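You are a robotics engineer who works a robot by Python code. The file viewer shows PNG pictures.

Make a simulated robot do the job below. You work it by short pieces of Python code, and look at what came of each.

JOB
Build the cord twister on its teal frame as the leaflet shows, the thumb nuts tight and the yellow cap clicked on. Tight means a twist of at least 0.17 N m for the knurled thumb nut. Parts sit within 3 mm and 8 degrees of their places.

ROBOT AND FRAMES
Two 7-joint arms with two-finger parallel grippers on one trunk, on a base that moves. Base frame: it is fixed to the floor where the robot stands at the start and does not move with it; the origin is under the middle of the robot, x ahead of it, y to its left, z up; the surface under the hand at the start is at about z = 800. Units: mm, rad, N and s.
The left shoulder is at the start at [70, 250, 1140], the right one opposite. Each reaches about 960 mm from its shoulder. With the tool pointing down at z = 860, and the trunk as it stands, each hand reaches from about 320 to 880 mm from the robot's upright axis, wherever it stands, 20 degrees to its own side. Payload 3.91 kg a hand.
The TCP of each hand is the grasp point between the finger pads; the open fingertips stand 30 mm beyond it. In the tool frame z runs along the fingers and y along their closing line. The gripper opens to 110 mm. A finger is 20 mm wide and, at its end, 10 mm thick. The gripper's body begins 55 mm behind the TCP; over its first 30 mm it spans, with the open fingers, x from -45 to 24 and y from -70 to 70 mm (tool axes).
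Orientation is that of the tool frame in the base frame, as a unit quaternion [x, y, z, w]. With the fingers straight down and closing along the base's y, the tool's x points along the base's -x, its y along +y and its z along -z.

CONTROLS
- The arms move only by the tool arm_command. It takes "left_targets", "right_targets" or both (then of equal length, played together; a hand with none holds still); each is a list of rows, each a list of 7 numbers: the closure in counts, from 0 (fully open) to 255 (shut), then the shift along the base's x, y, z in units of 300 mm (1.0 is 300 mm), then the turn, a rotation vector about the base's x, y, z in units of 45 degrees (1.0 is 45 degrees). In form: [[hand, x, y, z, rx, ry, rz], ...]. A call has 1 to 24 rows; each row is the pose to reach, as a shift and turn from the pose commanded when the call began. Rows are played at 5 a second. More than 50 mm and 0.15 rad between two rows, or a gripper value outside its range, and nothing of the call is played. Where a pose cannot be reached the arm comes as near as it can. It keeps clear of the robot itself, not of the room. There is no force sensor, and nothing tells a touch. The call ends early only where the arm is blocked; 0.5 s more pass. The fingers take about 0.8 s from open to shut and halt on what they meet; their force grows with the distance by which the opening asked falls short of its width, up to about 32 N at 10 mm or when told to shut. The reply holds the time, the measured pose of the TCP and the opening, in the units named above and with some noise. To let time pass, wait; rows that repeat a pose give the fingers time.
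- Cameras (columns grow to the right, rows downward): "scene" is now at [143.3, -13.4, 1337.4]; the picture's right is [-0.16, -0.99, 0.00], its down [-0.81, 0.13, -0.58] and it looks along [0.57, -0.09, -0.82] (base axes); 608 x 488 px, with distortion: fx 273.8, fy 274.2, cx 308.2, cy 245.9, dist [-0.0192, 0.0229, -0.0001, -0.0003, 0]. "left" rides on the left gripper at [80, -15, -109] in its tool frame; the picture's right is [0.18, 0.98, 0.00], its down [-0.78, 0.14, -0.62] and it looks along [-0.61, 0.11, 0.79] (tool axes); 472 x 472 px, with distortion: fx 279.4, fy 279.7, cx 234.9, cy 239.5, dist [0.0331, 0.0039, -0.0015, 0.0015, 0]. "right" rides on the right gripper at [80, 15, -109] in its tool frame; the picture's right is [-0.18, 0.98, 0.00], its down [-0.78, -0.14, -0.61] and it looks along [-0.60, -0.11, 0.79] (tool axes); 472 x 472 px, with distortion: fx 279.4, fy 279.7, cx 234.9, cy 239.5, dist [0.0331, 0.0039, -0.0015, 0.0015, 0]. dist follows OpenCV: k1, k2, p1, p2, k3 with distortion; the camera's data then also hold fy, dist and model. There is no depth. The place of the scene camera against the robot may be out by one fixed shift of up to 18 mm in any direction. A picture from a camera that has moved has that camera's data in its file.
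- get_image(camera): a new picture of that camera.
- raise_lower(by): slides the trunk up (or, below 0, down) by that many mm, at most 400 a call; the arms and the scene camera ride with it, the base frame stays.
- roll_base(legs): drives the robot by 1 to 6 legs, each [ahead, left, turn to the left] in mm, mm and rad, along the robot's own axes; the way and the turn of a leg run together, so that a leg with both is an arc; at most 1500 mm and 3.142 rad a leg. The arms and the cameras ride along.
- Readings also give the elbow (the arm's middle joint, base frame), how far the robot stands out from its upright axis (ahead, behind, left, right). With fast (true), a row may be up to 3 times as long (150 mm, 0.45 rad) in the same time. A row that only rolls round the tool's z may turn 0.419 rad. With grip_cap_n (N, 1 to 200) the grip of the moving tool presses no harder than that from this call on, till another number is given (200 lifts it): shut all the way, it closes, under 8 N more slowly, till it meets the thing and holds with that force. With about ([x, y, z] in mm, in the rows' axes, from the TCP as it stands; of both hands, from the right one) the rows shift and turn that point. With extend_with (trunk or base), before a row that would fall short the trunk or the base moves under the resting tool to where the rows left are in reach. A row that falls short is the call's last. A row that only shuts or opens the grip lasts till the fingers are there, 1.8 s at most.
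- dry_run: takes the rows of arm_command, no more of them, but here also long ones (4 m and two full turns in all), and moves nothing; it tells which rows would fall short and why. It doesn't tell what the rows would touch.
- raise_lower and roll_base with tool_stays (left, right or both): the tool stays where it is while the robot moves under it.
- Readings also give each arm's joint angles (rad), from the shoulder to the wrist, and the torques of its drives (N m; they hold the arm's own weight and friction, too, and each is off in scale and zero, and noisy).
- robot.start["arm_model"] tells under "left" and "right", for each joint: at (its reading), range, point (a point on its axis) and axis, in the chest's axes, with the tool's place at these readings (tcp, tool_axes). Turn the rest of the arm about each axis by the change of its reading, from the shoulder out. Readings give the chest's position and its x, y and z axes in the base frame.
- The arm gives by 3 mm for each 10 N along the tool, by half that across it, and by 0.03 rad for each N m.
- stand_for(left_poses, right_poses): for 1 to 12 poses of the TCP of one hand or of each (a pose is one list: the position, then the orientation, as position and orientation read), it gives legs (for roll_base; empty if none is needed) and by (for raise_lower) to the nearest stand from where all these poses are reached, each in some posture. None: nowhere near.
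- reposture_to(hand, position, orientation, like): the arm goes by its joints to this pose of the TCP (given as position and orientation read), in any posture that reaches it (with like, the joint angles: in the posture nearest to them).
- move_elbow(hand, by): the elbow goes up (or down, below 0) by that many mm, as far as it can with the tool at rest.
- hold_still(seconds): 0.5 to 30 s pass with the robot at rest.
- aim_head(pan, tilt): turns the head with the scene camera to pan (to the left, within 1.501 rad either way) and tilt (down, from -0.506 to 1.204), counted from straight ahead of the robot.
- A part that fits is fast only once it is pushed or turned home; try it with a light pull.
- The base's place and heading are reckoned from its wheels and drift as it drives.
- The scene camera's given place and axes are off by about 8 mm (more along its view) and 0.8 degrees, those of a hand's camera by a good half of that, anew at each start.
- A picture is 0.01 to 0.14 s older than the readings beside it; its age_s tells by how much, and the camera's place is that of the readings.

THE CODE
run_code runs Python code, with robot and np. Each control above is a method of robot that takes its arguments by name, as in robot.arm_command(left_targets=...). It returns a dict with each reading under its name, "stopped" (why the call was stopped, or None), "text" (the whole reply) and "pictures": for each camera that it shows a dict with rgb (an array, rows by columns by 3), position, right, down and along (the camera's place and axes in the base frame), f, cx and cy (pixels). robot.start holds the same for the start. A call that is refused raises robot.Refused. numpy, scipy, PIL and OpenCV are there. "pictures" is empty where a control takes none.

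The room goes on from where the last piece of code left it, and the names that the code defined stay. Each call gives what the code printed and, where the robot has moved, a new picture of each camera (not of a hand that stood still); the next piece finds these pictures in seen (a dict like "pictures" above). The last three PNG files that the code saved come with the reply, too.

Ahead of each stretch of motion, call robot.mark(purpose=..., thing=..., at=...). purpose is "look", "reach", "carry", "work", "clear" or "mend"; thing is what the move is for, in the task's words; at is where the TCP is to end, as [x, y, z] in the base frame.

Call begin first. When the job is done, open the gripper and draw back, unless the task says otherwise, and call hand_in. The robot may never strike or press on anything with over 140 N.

Request:
begin()

```text
The code runs in /workdir/runs/start0.
time: 0.0
left_position: [476.2, 250.4, 1130.6]
left_orientation: [0.0, 1.0, -0.001, -0.001]
left_opening: 110.0
left_joint angles: [1.614, 0.895, -1.094, 2.026, 1.836, -2.011, 1.196]
left_joint torques: [20.53, -0.02, 10.17, -1.97, -0.07, -0.15, -0.06]
left_elbow: [333.6, 550.5, 1161.2]
right_position: [482.1, -138.0, 1126.2]
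right_orientation: [0.0, 1.0, -0.001, 0.0]
right_opening: 110.1
right_joint angles: [1.604, 0.614, -1.108, 1.976, -1.344, 1.998, -1.724]
right_joint torques: [20.29, 2.46, 9.51, -2.75, -0.24, -0.03, -0.27]
right_elbow: [405.3, -467.7, 1160.6]
trunk travel left (down, up): [-575.0, 365.0]
robot x, y, heading: [1.9, -2.0, -0.002]
stands out: [529.0, 290.0, 633.0, 546.0]
chest position: [3.4, 0.4, 1139.1]
chest axes: [[1.0, 0.0, -0.0038], [0.0, 1.0, -0.0004], [0.0038, 0.0004, 1.0]]
head pan, tilt: [-0.157, 0.949]
at 0 s; pictures: scene, right, left
```

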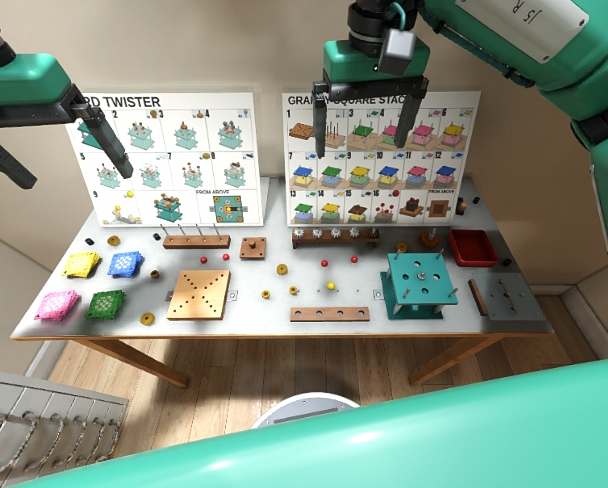

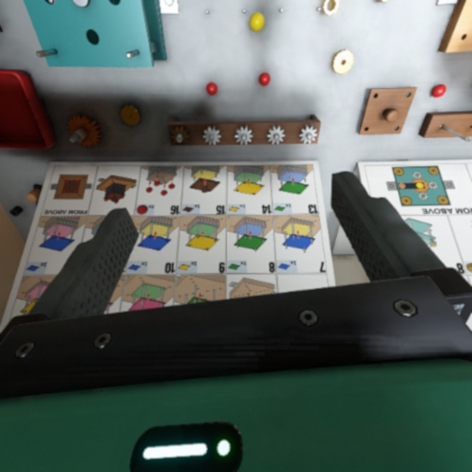

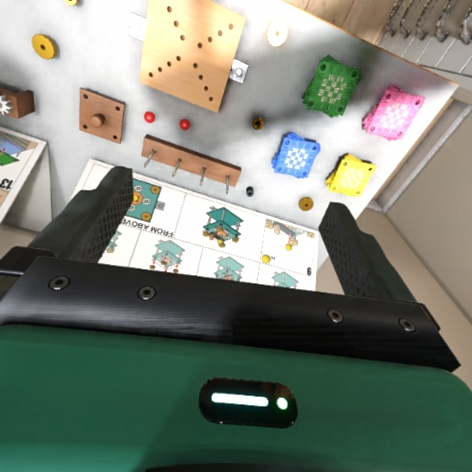

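```python
from PIL import Image
import cv2, json
print(robot.start.keys())
print(robot.start.get('text'))
P=robot.start['pictures']
for k,v in P.items():
    print(k,{a:(b if a!='rgb' else b.shape) for a,b in v.items()})
def crop(p,box,s,name):
    im=p['rgb'] if isinstance(p,dict) else p
    x0,y0,x1,y1=box
    c=im[y0:y1,x0:x1]
    c=cv2.resize(c,None,fx=s,fy=s,interpolation=cv2.INTER_CUBIC)
    Image.fromarray(c).save(name)
crop(P['scene'],(60,85,280,235),6,'a.png')
crop(P['scene'],(270,190,560,345),5,'b.png')
crop(P['scene'],(20,200,310,345),5,'c.png')
print(robot.start['arm_model'])
```

```text
dict_keys(['stopped', 'text', 'time', 'left_position', 'left_orientation', 'left_opening', 'left_joint angles', 'left_joint torques', 'left_elbow', 'right_position', 'right_orientation', 'right_opening', 'right_joint angles', 'right_joint torques', 'right_elbow', 'trunk travel left (down, up)', 'robot x, y, heading', 'stands out', 'chest position', 'chest axes', 'head pan, tilt', 'pictures', 'arm_model'])
time: 0.0
left_position: [476.2, 250.4, 1130.6]
left_orientation: [0.0, 1.0, -0.001, -0.001]
left_opening: 110.0
left_joint angles: [1.614, 0.895, -1.094, 2.026, 1.836, -2.011, 1.196]
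left_joint torques: [20.53, -0.02, 10.17, -1.97, -0.07, -0.15, -0.06]
left_elbow: [333.6, 550.5, 1161.2]
right_position: [482.1, -138.0, 1126.2]
right_orientation: [0.0, 1.0, -0.001, 0.0]
right_opening: 110.1
right_joint angles: [1.604, 0.614, -1.108, 1.976, -1.344, 1.998, -1.724]
right_joint torques: [20.29, 2.46, 9.51, -2.75, -0.24, -0.03, -0.27]
right_elbow: [405.3, -467.7, 1160.6]
trunk travel left (down, up): [-575.0, 365.0]
robot x, y, heading: [1.9, -2.0, -0.002]
stands out: [529.0, 290.0, 633.0, 546.0]
chest position: [3.4, 0.4, 1139.1]
chest axes: [[1.0, 0.0, -0.0038], [0.0, 1.0, -0.0004], [0.0038, 0.0004, 1.0]]
head pan, tilt: [-0.157, 0.949]
scene {'position': array([ 143.3,  -13.4, 1337.4]), 'right': array([-0.1559, -0.9878,  0.001 ]), 'down': array([-0.8053,  0.1265, -0.5792]), 'along': array([ 0.572 , -0.0911, -0.8152]), 'f': 273.8, 'cx': 308.2, 'cy': 245.9, 'fy': 274.2, 'dist': array([-0.0192,  0.0229, -0.0001, -0.0003,  0.    ]), 'model': 'radial', 'age_s': 0.101, 'rgb': (488, 608, 3)}
right {'position': array([ 401.7, -121.5, 1235.6]), 'right': array([ 0.1784,  0.9839, -0.0015]), 'down': array([ 0.7758, -0.1397,  0.6152]), 'along': array([ 0.6052, -0.111 , -0.7883]), 'f': 279.4, 'cx': 234.9, 'cy': 239.5, 'fy': 279.7, 'dist': array([ 0.0331,  0.0039, -0.0015,  0.0015,  0.    ]), 'model': 'radial', 'age_s': 0.078, 'rgb': (472, 472, 3)}
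left {'position': array([ 397.7,  235.2, 1237.9]), 'right': array([-0.1774,  0.9841, -0.0012]), 'down': array([0.7764, 0.1406, 0.6143]), 'along': array([ 0.6048,  0.108 , -0.789 ]), 'f': 279.4, 'cx': 234.9, 'cy': 239.5, 'fy': 279.7, 'dist': array([ 0.0331,  0.0039, -0.0015,  0.0015,  0.    ]), 'model': 'radial', 'age_s': 0.089, 'rgb': (472, 472, 3)}
{'left': {'at': [1.61408, 0.89588, -1.09362, 2.0265, 1.83661, -2.01044, 1.19625], 'range': [[-1.15192, 2.96706], [-0.40143, 2.56563], [-2.56563, 2.56563], [0.03491, 2.51327], [-2.86234, 2.86234], [-2.00713, 2.00713], [-3.00197, 3.00197]], 'point': [[65.7, 173.9, 0.7], [65.7, 249.5, 0.7], [140.6, 343.2, 4.3], [328.7, 550.7, 22.4], [384.7, 460.2, 77.9], [467.2, 248.3, 185.6], [467.6, 248.3, 130.6]], 'axis': [[0.0, -1.0, -0.0004], [-0.047, -0.0004, 0.9989], [-0.6241, -0.7808, -0.0297], [0.4, -0.2866, -0.8706], [-0.3281, 0.8421, -0.428], [-0.9308, -0.3655, -0.0056], [-0.0062, 0.0003, 1.0]], 'slides': [False, False, False, False, False, False, False], 'tcp': [468.4, 248.2, -4.4], 'tool_axes': [[-1.0, 0.0003, -0.0062], [0.0003, 1.0, -0.0003], [0.0062, -0.0003, -1.0]]}, 'right': {'at': [1.60448, 0.61523, -1.10811, 1.97624, -1.34321, 1.99858, -1.72456], 'range': [[-1.15192, 2.96706], [-0.40143, 2.56563], [-2.56563, 2.56563], [0.03491, 2.51327], [-2.86234, 2.86234], [-2.00713, 2.00713], [-3.00197, 3.00197]], 'point': [[65.7, -174.9, 0.5], [65.7, -250.5, 0.5], [163.6, -319.7, 4.1], [402.1, -466.7, 21.9], [437.3, -365.1, 75.4], [471.7, -138.9, 180.1], [472.1, -138.9, 125.1]], 'axis': [[0.0, -1.0, -0.0004], [0.0374, 0.0004, -0.9993], [0.8161, -0.5771, 0.0303], [-0.2909, -0.3649, 0.8844], [0.1369, 0.899, 0.416], [-0.9881, 0.1536, -0.0066], [0.0067, 0.0002, -1.0]], 'slides': [False, False, False, False, False, False, False], 'tcp': [473.0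, -138.9, -9.9], 'tool_axes': [[-1.0, 0.0003, -0.0067], [0.0003, 1.0, 0.0002], [0.0067, 0.0002, -1.0]]}}
at 0 s; pictures: a.png, b.png, c.png
```

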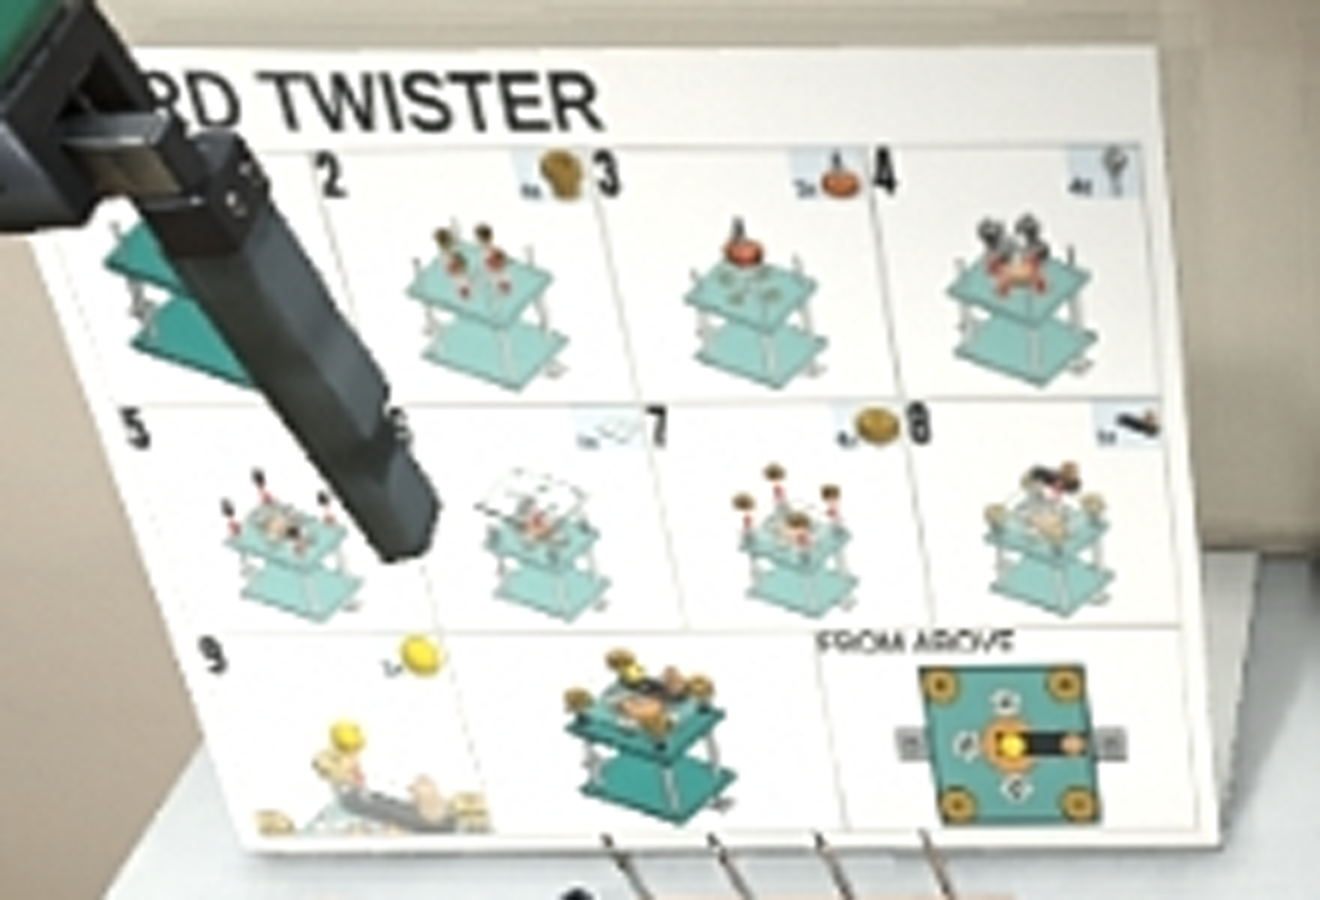

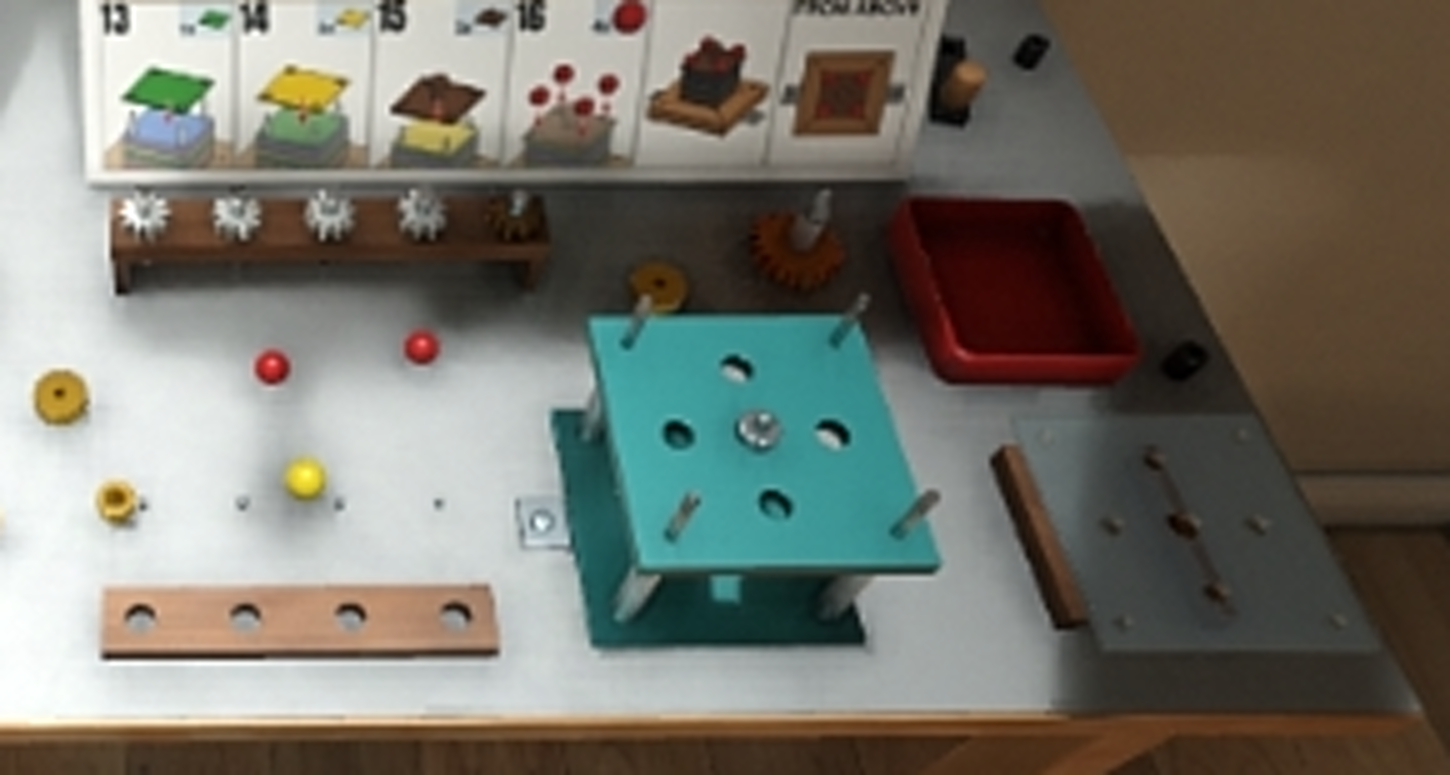

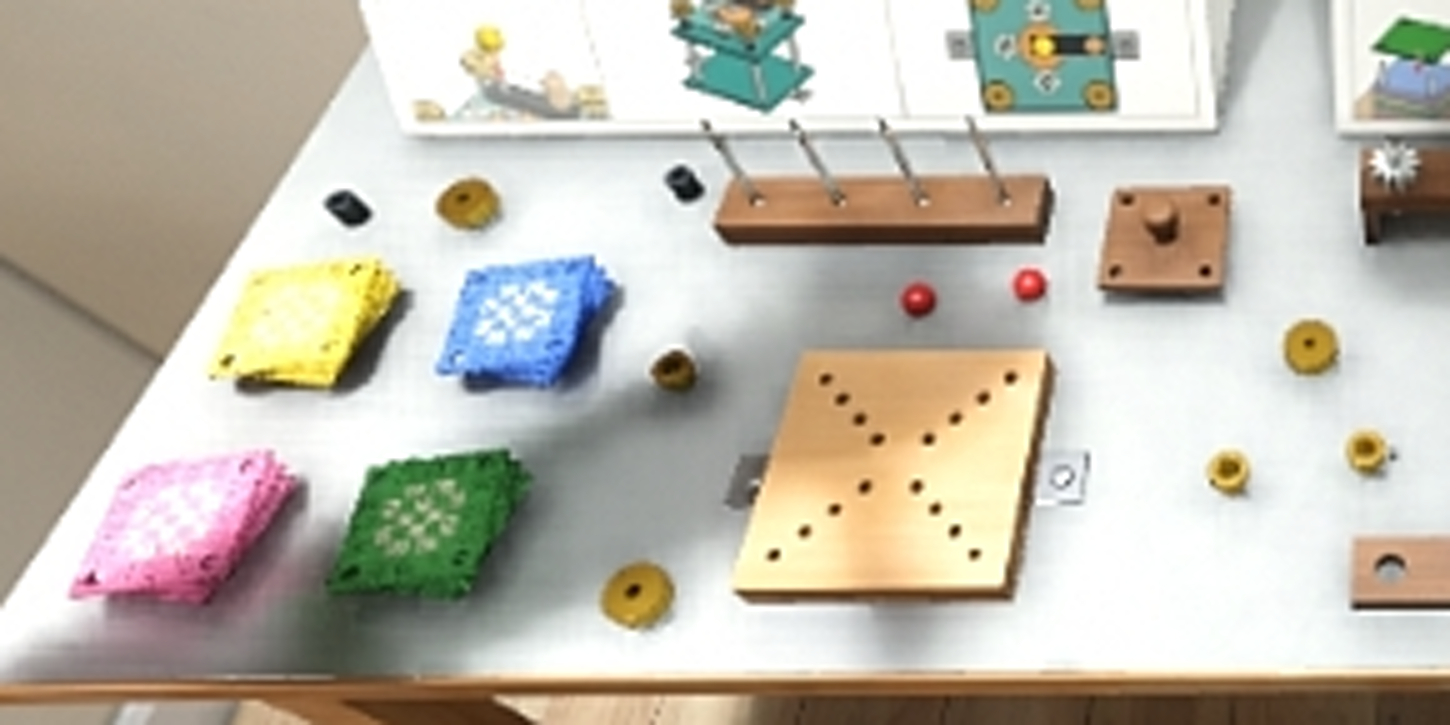

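```python
def avg(cam,n=6):
    ims=[]
    for i in range(n):
        r=robot.get_image(camera=cam)
        p=r['pictures'][cam]
        ims.append(p['rgb'].astype(np.float32))
    q=dict(p); q['rgb']=np.clip(np.mean(ims,0)+.5,0,255).astype(np.uint8); q['f32']=np.mean(ims,0)
    return q
import time
t=time.time()
S0=avg('scene'); R0=avg('right'); L0=avg('left')
print(time.time()-t)
crop(R0,(0,0,240,240),5,'a.png')
crop(R0,(232,0,472,240),5,'b.png')
crop(L0,(0,0,472,300),3,'c.png')
```

```text
11.035652875900269
at 0 s; pictures: a.png, b.png, c.png
```

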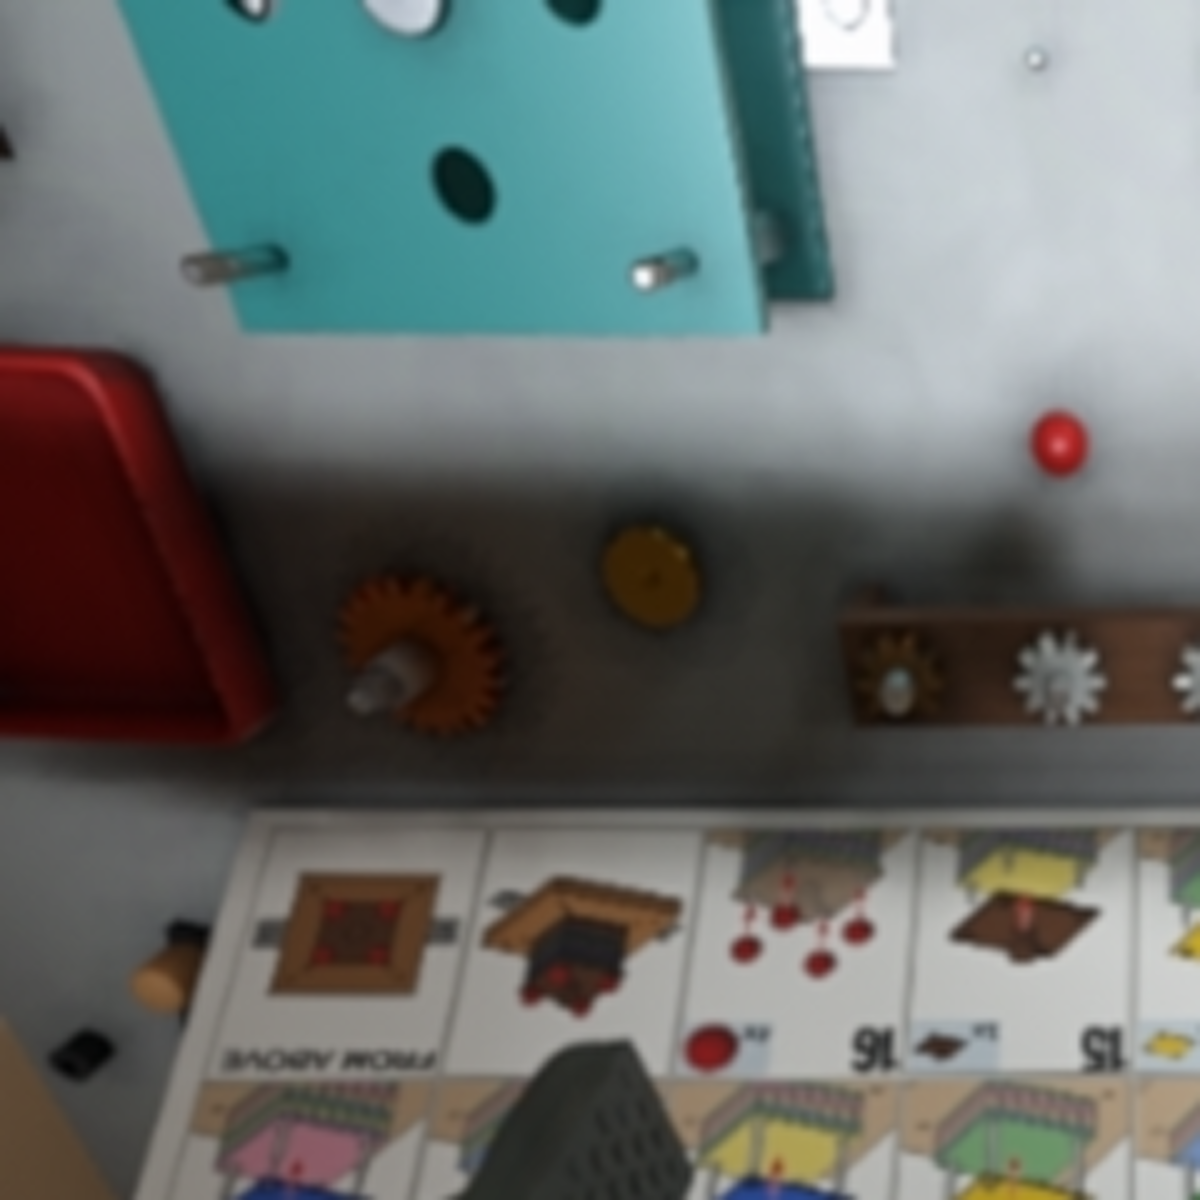

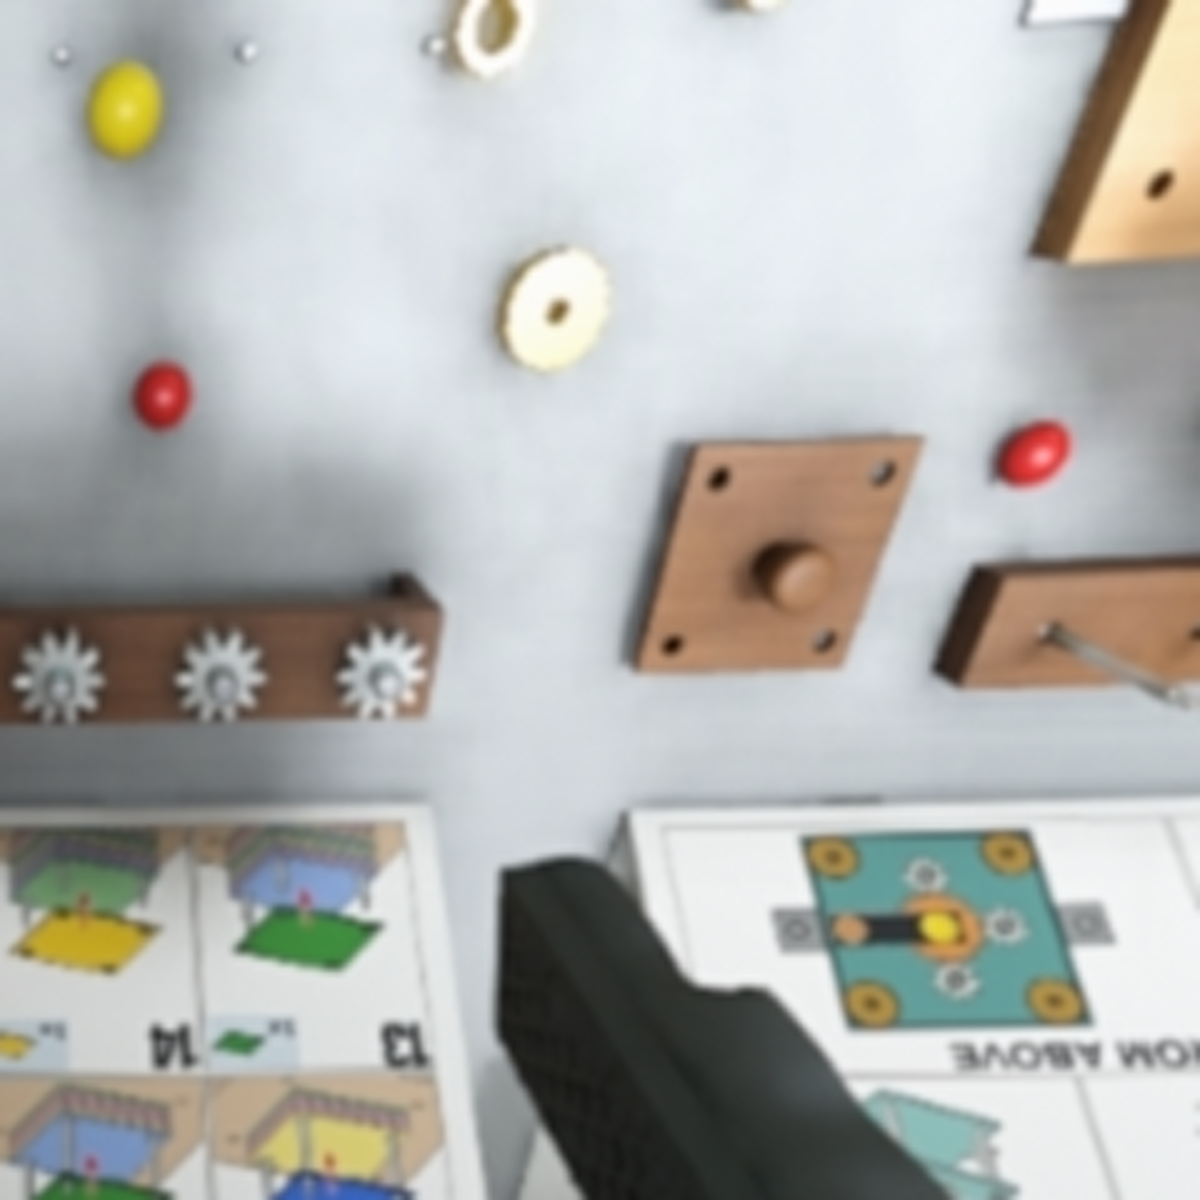

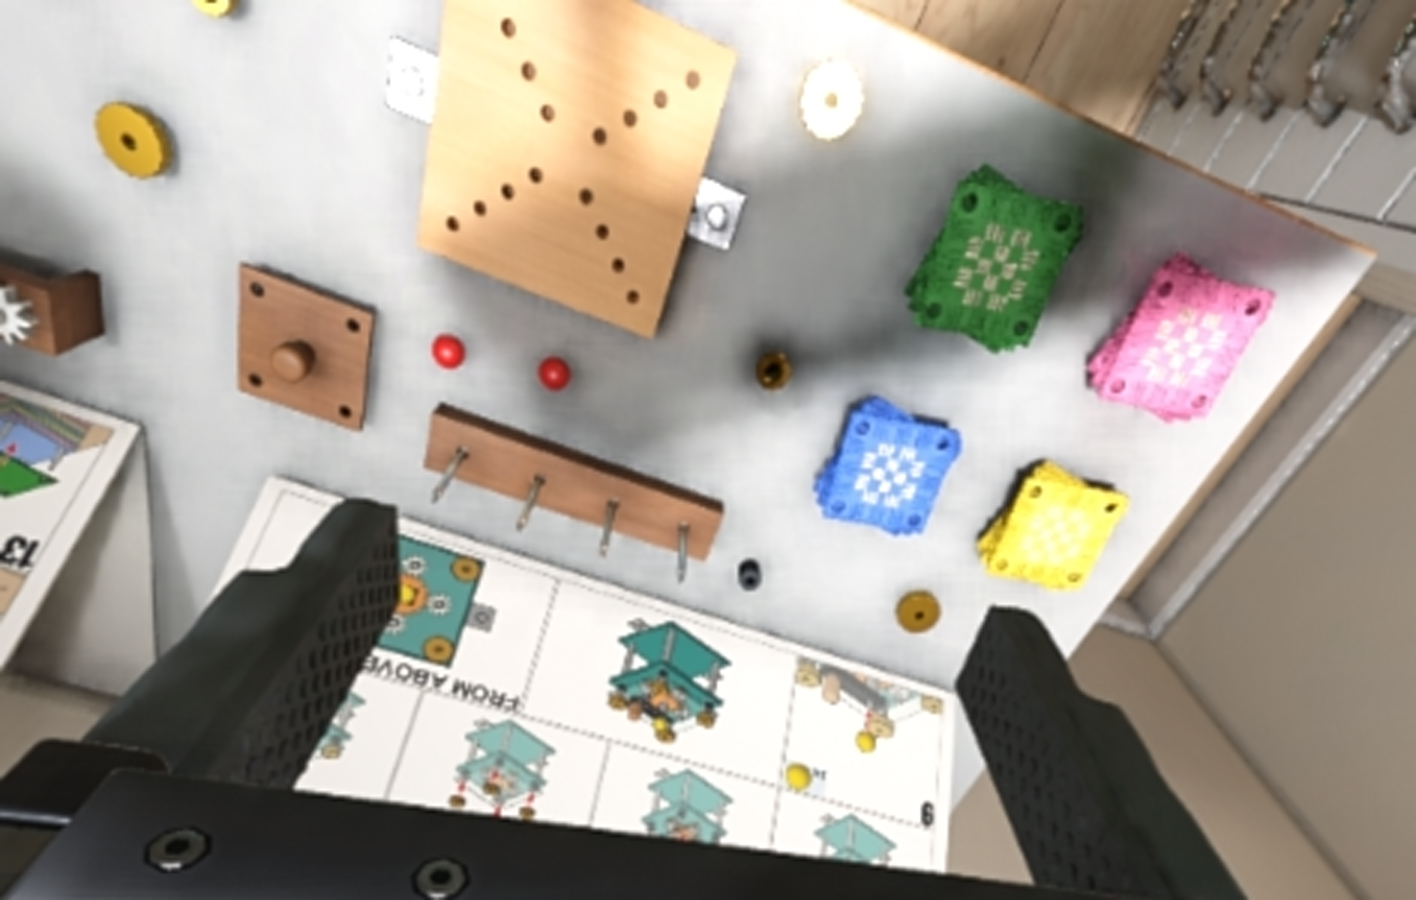

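```python
from scipy.spatial.transform import Rotation as Rot
from scipy.optimize import least_squares
np.set_printoptions(precision=2,suppress=True,linewidth=150)
def KR(p):
    K=np.array([[p['f'],0,p['cx']],[0,p['fy'],p['cy']],[0,0,1.]])
    R=np.array([p['right'],p['down'],p['along']],float)
    u,s,vt=np.linalg.svd(R); R=u@vt
    return K,R,np.array(p['position'],float),np.array(p['dist'],float)
def proj(p,X):
    K,R,c,d=KR(p); X=np.asarray(X,float); sh=X.shape[:-1]
    Y=(X.reshape(-1,3)-c)@R.T
    x=Y[:,0]/Y[:,2]; y=Y[:,1]/Y[:,2]; r2=x*x+y*y
    k=1+d[0]*r2+d[1]*r2*r2+d[4]*r2**3
    xd=x*k+2*d[2]*x*y+d[3]*(r2+2*x*x); yd=y*k+d[2]*(r2+2*y*y)+2*d[3]*x*y
    return np.stack([K[0,0]*xd+K[0,2],K[1,1]*yd+K[1,2]],-1).reshape(sh+(2,))
def ray(p,uv):
    K,R,c,d=KR(p)
    n=cv2.undistortPointsIter(np.array(uv,float).reshape(-1,1,2),K,d,None,None,(3,30,1e-9)).reshape(-1,2)
    v=np.c_[n,np.ones(len(n))]@R
    v/=np.linalg.norm(v,axis=1)[:,None]
    return c,(v[0] if np.ndim(uv)==1 else v)
def onz(p,uv,z):
    c,v=ray(p,uv)
    if v.ndim==1: return c+v*(z-c[2])/v[2]
    return c+v*((z-c[2])/v[:,2])[:,None]
def tri(obs):
    A=np.zeros((3,3));b=np.zeros(3)
    for p,uv in obs:
        c,v=ray(p,uv);M=np.eye(3)-np.outer(v,v);A+=M;b+=M@c
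    X=np.linalg.solve(A,b)
    return X,[np.round(proj(p,X)-np.array(uv),1).tolist() for p,uv in obs]
def ortho(p,x0,x1,y0,y1,z,s,name=None,grid=50,gain=1.0,gam=1.0):
    # picture: up = +x, left = +y
    xs=np.arange(x1,x0,-1/s); ys=np.arange(y1,y0,-1/s)
    YY,XX=np.meshgrid(ys,xs)
    uv=proj(p,np.stack([XX,YY,np.full_like(XX,z)],-1)).astype(np.float32)
    src=p.get('f32',p['rgb'].astype(np.float32))
    im=cv2.remap(src,uv[...,0],uv[...,1],cv2.INTER_CUBIC)
    im=np.clip(255*(np.clip(im*gain,0,255)/255)**gam,0,255).astype(np.uint8)
    if grid:
        for x in np.arange(np.ceil(x0/grid)*grid,x1,grid):
            r=int(round((x1-x)*s)); cv2.line(im,(0,r),(12,r),(255,0,255),1); cv2.putText(im,'%g'%x,(14,r+4),0,0.45,(255,0,255),1)
            for y in np.arange(np.ceil(y0/grid)*grid,y1,grid):
                c=int(round((y1-y)*s)); cv2.drawMarker(im,(c,r),(255,0,255),0,5,1)
        for y in np.arange(np.ceil(y0/grid)*grid,y1,grid):
            c=int(round((y1-y)*s)); cv2.putText(im,'%g'%y,(c-14,14),0,0.45,(255,0,255),1)
    if name: Image.fromarray(im).save(name)
    return im
ortho(S0,250,950,-750,700,800,1.1,'a.png',100,gam=0.8)
crop(S0,(380,165,560,345),7,'b.png')
# triangulate some
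print('yellow',tri([(S0,(331,285.5)),(R0,(257,21.5))]))
print('nut',tri([(S0,(282,269)),(R0,(343.3,62)),(L0,(42.3,47))]))
print('red',tri([(S0,(225.7,256.6)),(R0,(438.5,90.5)),(L0,(149.3,117))]))
print('stud',tri([(S0,(398.8,250)),(R0,(128.7,54.8))]))
print('stud',tri([(S0,(442.2,249.5)),(R0,(39,53.6))]))
print('studbase',tri([(S0,(395.5,258.4)),(R0,(137,52))]))
print('hole',tri([(S0,(417,263.2)),(R0,(92.3,36.7))]))
```

```text
yellow (array([ 409.4 , -101.53,  801.68]), [[-2.2, -0.6], [-3.9, -1.4]])
nut (array([470.59,   1.13, 801.91]), [[-2.8, -1.8], [-5.1, -0.7], [-0.1, -2.3]])
red (array([529.57, 130.03, 797.49]), [[-2.9, -2.3], [-5.7, -1.3], [-0.0, -1.9]])
stud (array([ 411.76, -231.92,  902.62]), [[-0.8, 0.0], [-1.5, -0.2]])
stud (array([ 397.46, -314.34,  906.18]), [[-0.2, 0.0], [-0.4, 0.0]])
studbase (array([ 411.64, -232.6 ,  872.8 ]), [[-1.1, 0.0], [-2.1, -0.3]])
hole (array([ 392.47, -270.97,  875.16]), [[-0.6, 0.1], [-1.2, -0.1]])
at 0 s; pictures: a.png, b.png
```

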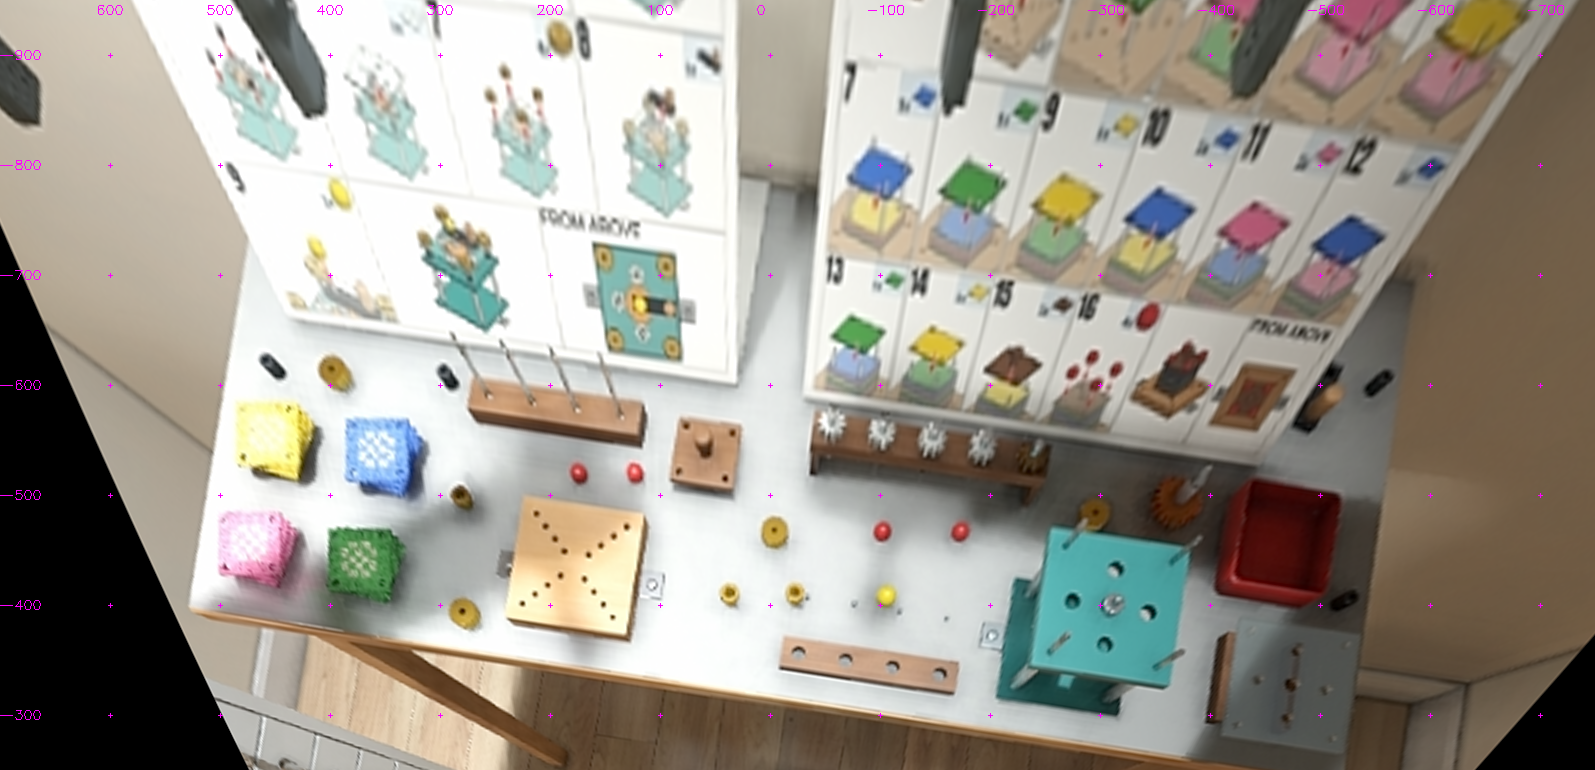

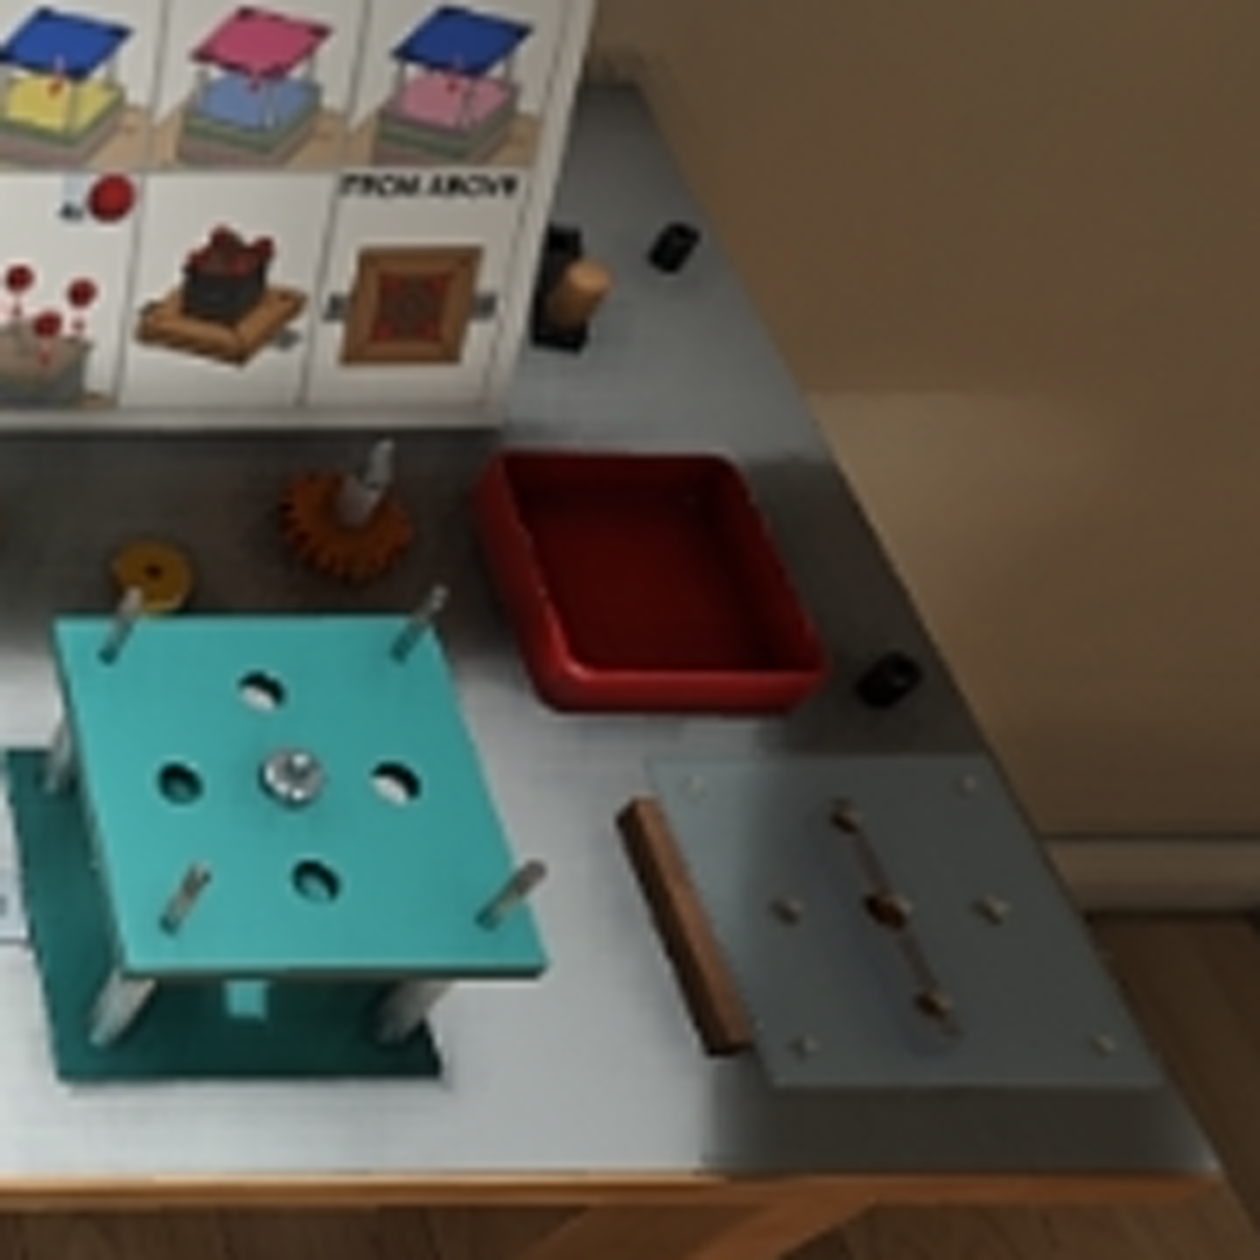

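```python
print('corner',onz(S0,(573,284),0),onz(S0,(607,327),0),onz(S0,(535,285),0))
print('left thing',onz(S0,(128,400),0),onz(S0,(0,375),0))
st=robot.start
def Rdown(yaw):  # yaw deg about base z from the start orientation
    return Rot.from_euler('z',yaw,degrees=True)*Rot.from_quat([0,1,0,0])
def dry(hand,pos,yaw):
    p0=np.array(st[hand+'_position']); R0_=Rot.from_quat(st[hand+'_orientation'])
    rv=(Rdown(yaw)*R0_.inv()).as_rotvec()
    row=[0]+list((np.array(pos)-p0)/300)+list(rv/(np.pi/4))
    r=robot.dry_run(**{hand+'_targets':[row]})
    return r
for hand,pos,yaw in [('left',(360,-275,900),0),('left',(360,-275,900),-45),('left',(360,-275,900),-90),('left',(310,-330,920),-60),('left',(615,450,815),0),('right',(360,-275,900),0),('right',(500,280,815),45),('right',(600,-553,815),-45),('right',(310,-450,830),0),('right',(412,37,815),0)]:
    r=dry(hand,pos,yaw); print(hand,pos,yaw,r['text'])
```

```text
corner [  606.29 -1549.26     0.  ] [  371.75 -1537.01     0.  ] [  631.18 -1345.39     0.  ]
left thing [402.73 725.42   0.  ] [ 602.52 1291.03    0.  ]
left (360, -275, 900) 0 every row is in reach
left (360, -275, 900) -45 every row is in reach
left (360, -275, 900) -90 every row is in reach
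left (310, -330, 920) -60 left hand would fall short: row 1 (row 1: joint 2 at its end (1 is at the shoulder); short by 54.0 mm and 0.087 rad; no clear posture reaches the last pose from here; it does with the base -71.0 mm ahead and -71.0 to the left; it does with the tool turned by [-0.244, 0.07, 0.0] rad about the base axes; with extend_with the robot looks for a place from which the rows are in reach)
left (615, 450, 815) 0 every row is in reach
right (360, -275, 900) 0 every row is in reach
right (500, 280, 815) 45 right hand would fall short: row 1 (row 1: the arm would meet the other arm; short by 174.0 mm and 0.262 rad; another posture of the arm reaches the last pose; with extend_with the robot looks for a place from which the rows are in reach)
right (600, -553, 815) -45 every row is in reach
right (310, -450, 830) 0 every row is in reach
right (412, 37, 815) 0 every row is in reach
at 0 s; pictures: scene
```

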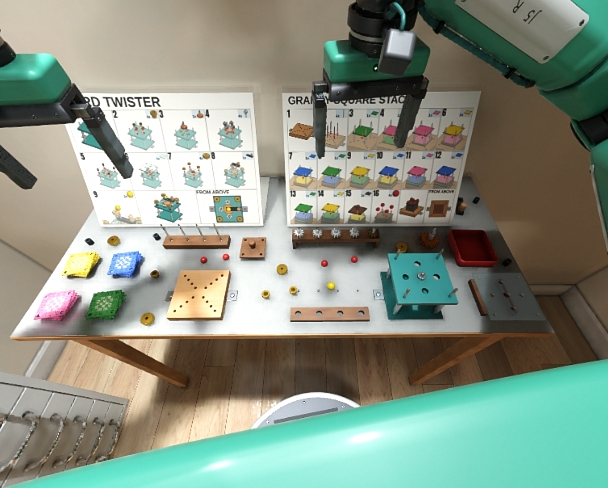

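```python
robot.mark(purpose='reach',thing='teal frame',at=[407,-382,1126])
r=robot.roll_base(legs=[[-37,-178,-0.145]])
print(r['text'])
```

```text
time: 2.2
left_position: [459.0, -0.5, 1131.8]
left_orientation: [0.079, 0.997, -0.001, -0.001]
left_opening: 110.0
left_joint angles: [1.614, 0.895, -1.094, 2.026, 1.838, -2.011, 1.197]
left_joint torques: [20.27, -0.23, 10.45, -2.35, -0.01, -0.13, -0.11]
left_elbow: [363.1, 320.7, 1160.6]
right_position: [402.1, -381.8, 1126.1]
right_orientation: [0.078, 0.997, -0.001, -0.002]
right_opening: 110.1
right_joint angles: [1.604, 0.614, -1.108, 1.976, -1.344, 1.998, -1.724]
right_joint torques: [20.08, 1.52, 9.45, -3.0, -0.2, 0.05, -0.24]
right_elbow: [277.1, -695.3, 1156.6]
trunk travel left (down, up): [-575.0, 365.0]
robot x, y, heading: [-51.1, -169.7, -0.156]
stands out: [529.0, 290.0, 633.0, 546.0]
chest position: [-47.9, -171.4, 1140.9]
chest axes: [[0.9877, -0.1562, -0.0038], [0.1562, 0.9877, -0.0008], [0.0039, 0.0002, 1.0]]
head pan, tilt: [-0.157, 0.949]
at 2 s; pictures: scene, right, left
```

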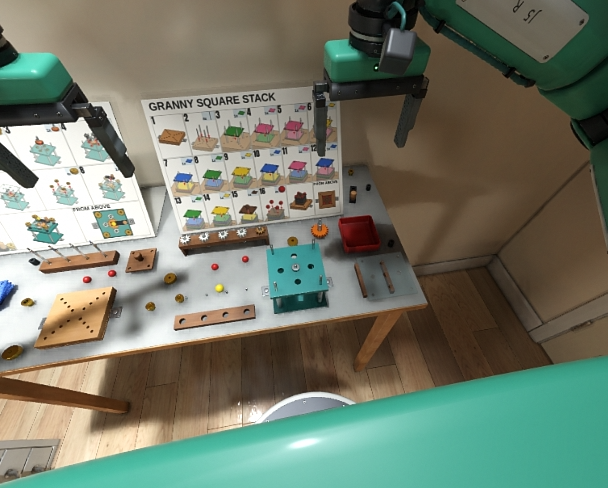

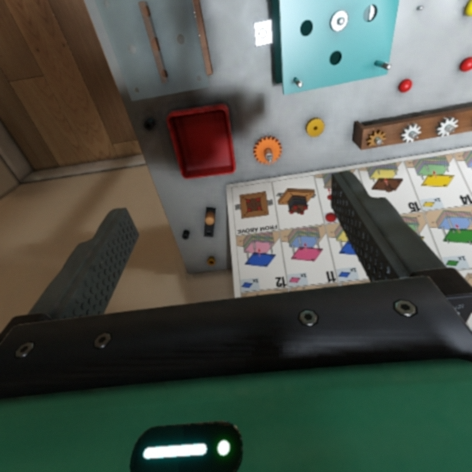

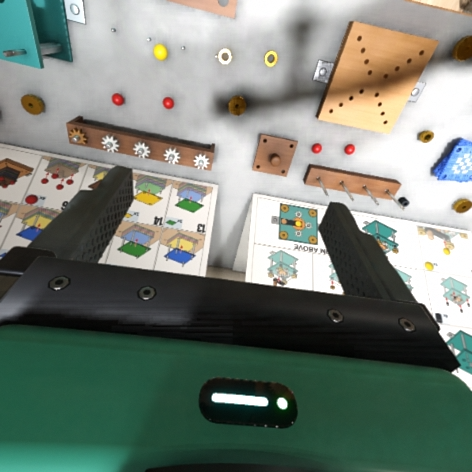

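```python
S1=avg('scene',4); R1=avg('right',4); L1=avg('left',4)
def cropg(p,box,s,name,gam=1.0,gain=1.0,tick=10):
    im=p.get('f32',p['rgb'].astype(np.float32))
    x0,y0,x1,y1=box
    c=cv2.resize(im[y0:y1,x0:x1],None,fx=s,fy=s,interpolation=cv2.INTER_CUBIC)
    c=np.clip(255*(np.clip(c*gain,0,255)/255)**gam,0,255).astype(np.uint8)
    if tick:
        for x in range(-(-x0//tick)*tick,x1,tick):
            u=int(round((x-x0+.5)*s-.5)); cv2.line(c,(u,0),(u,8),(255,0,255),1); cv2.putText(c,str(x),(u-12,20),0,0.4,(255,0,255),1)
            for y in range(-(-y0//tick)*tick,y1,tick):
                v=int(round((y-y0+.5)*s-.5)); cv2.circle(c,(u,v),1,(255,0,255),-1)
        for y in range(-(-y0//tick)*tick,y1,tick):
            v=int(round((y-y0+.5)*s-.5)); cv2.line(c,(0,v),(8,v),(255,0,255),1); cv2.putText(c,str(y),(10,v+4),0,0.4,(255,0,255),1)
    if name: Image.fromarray(c).save(name)
    return c
cropg(R1,(90,0,300,290),4,'a.png',gam=0.7)
cropg(R1,(250,0,472,190),6,'b.png',gam=0.8)
cropg(S1,(255,155,430,320),7,'c.png',gam=0.7)
```

```text
at 2 s; pictures: a.png, b.png, c.png
```

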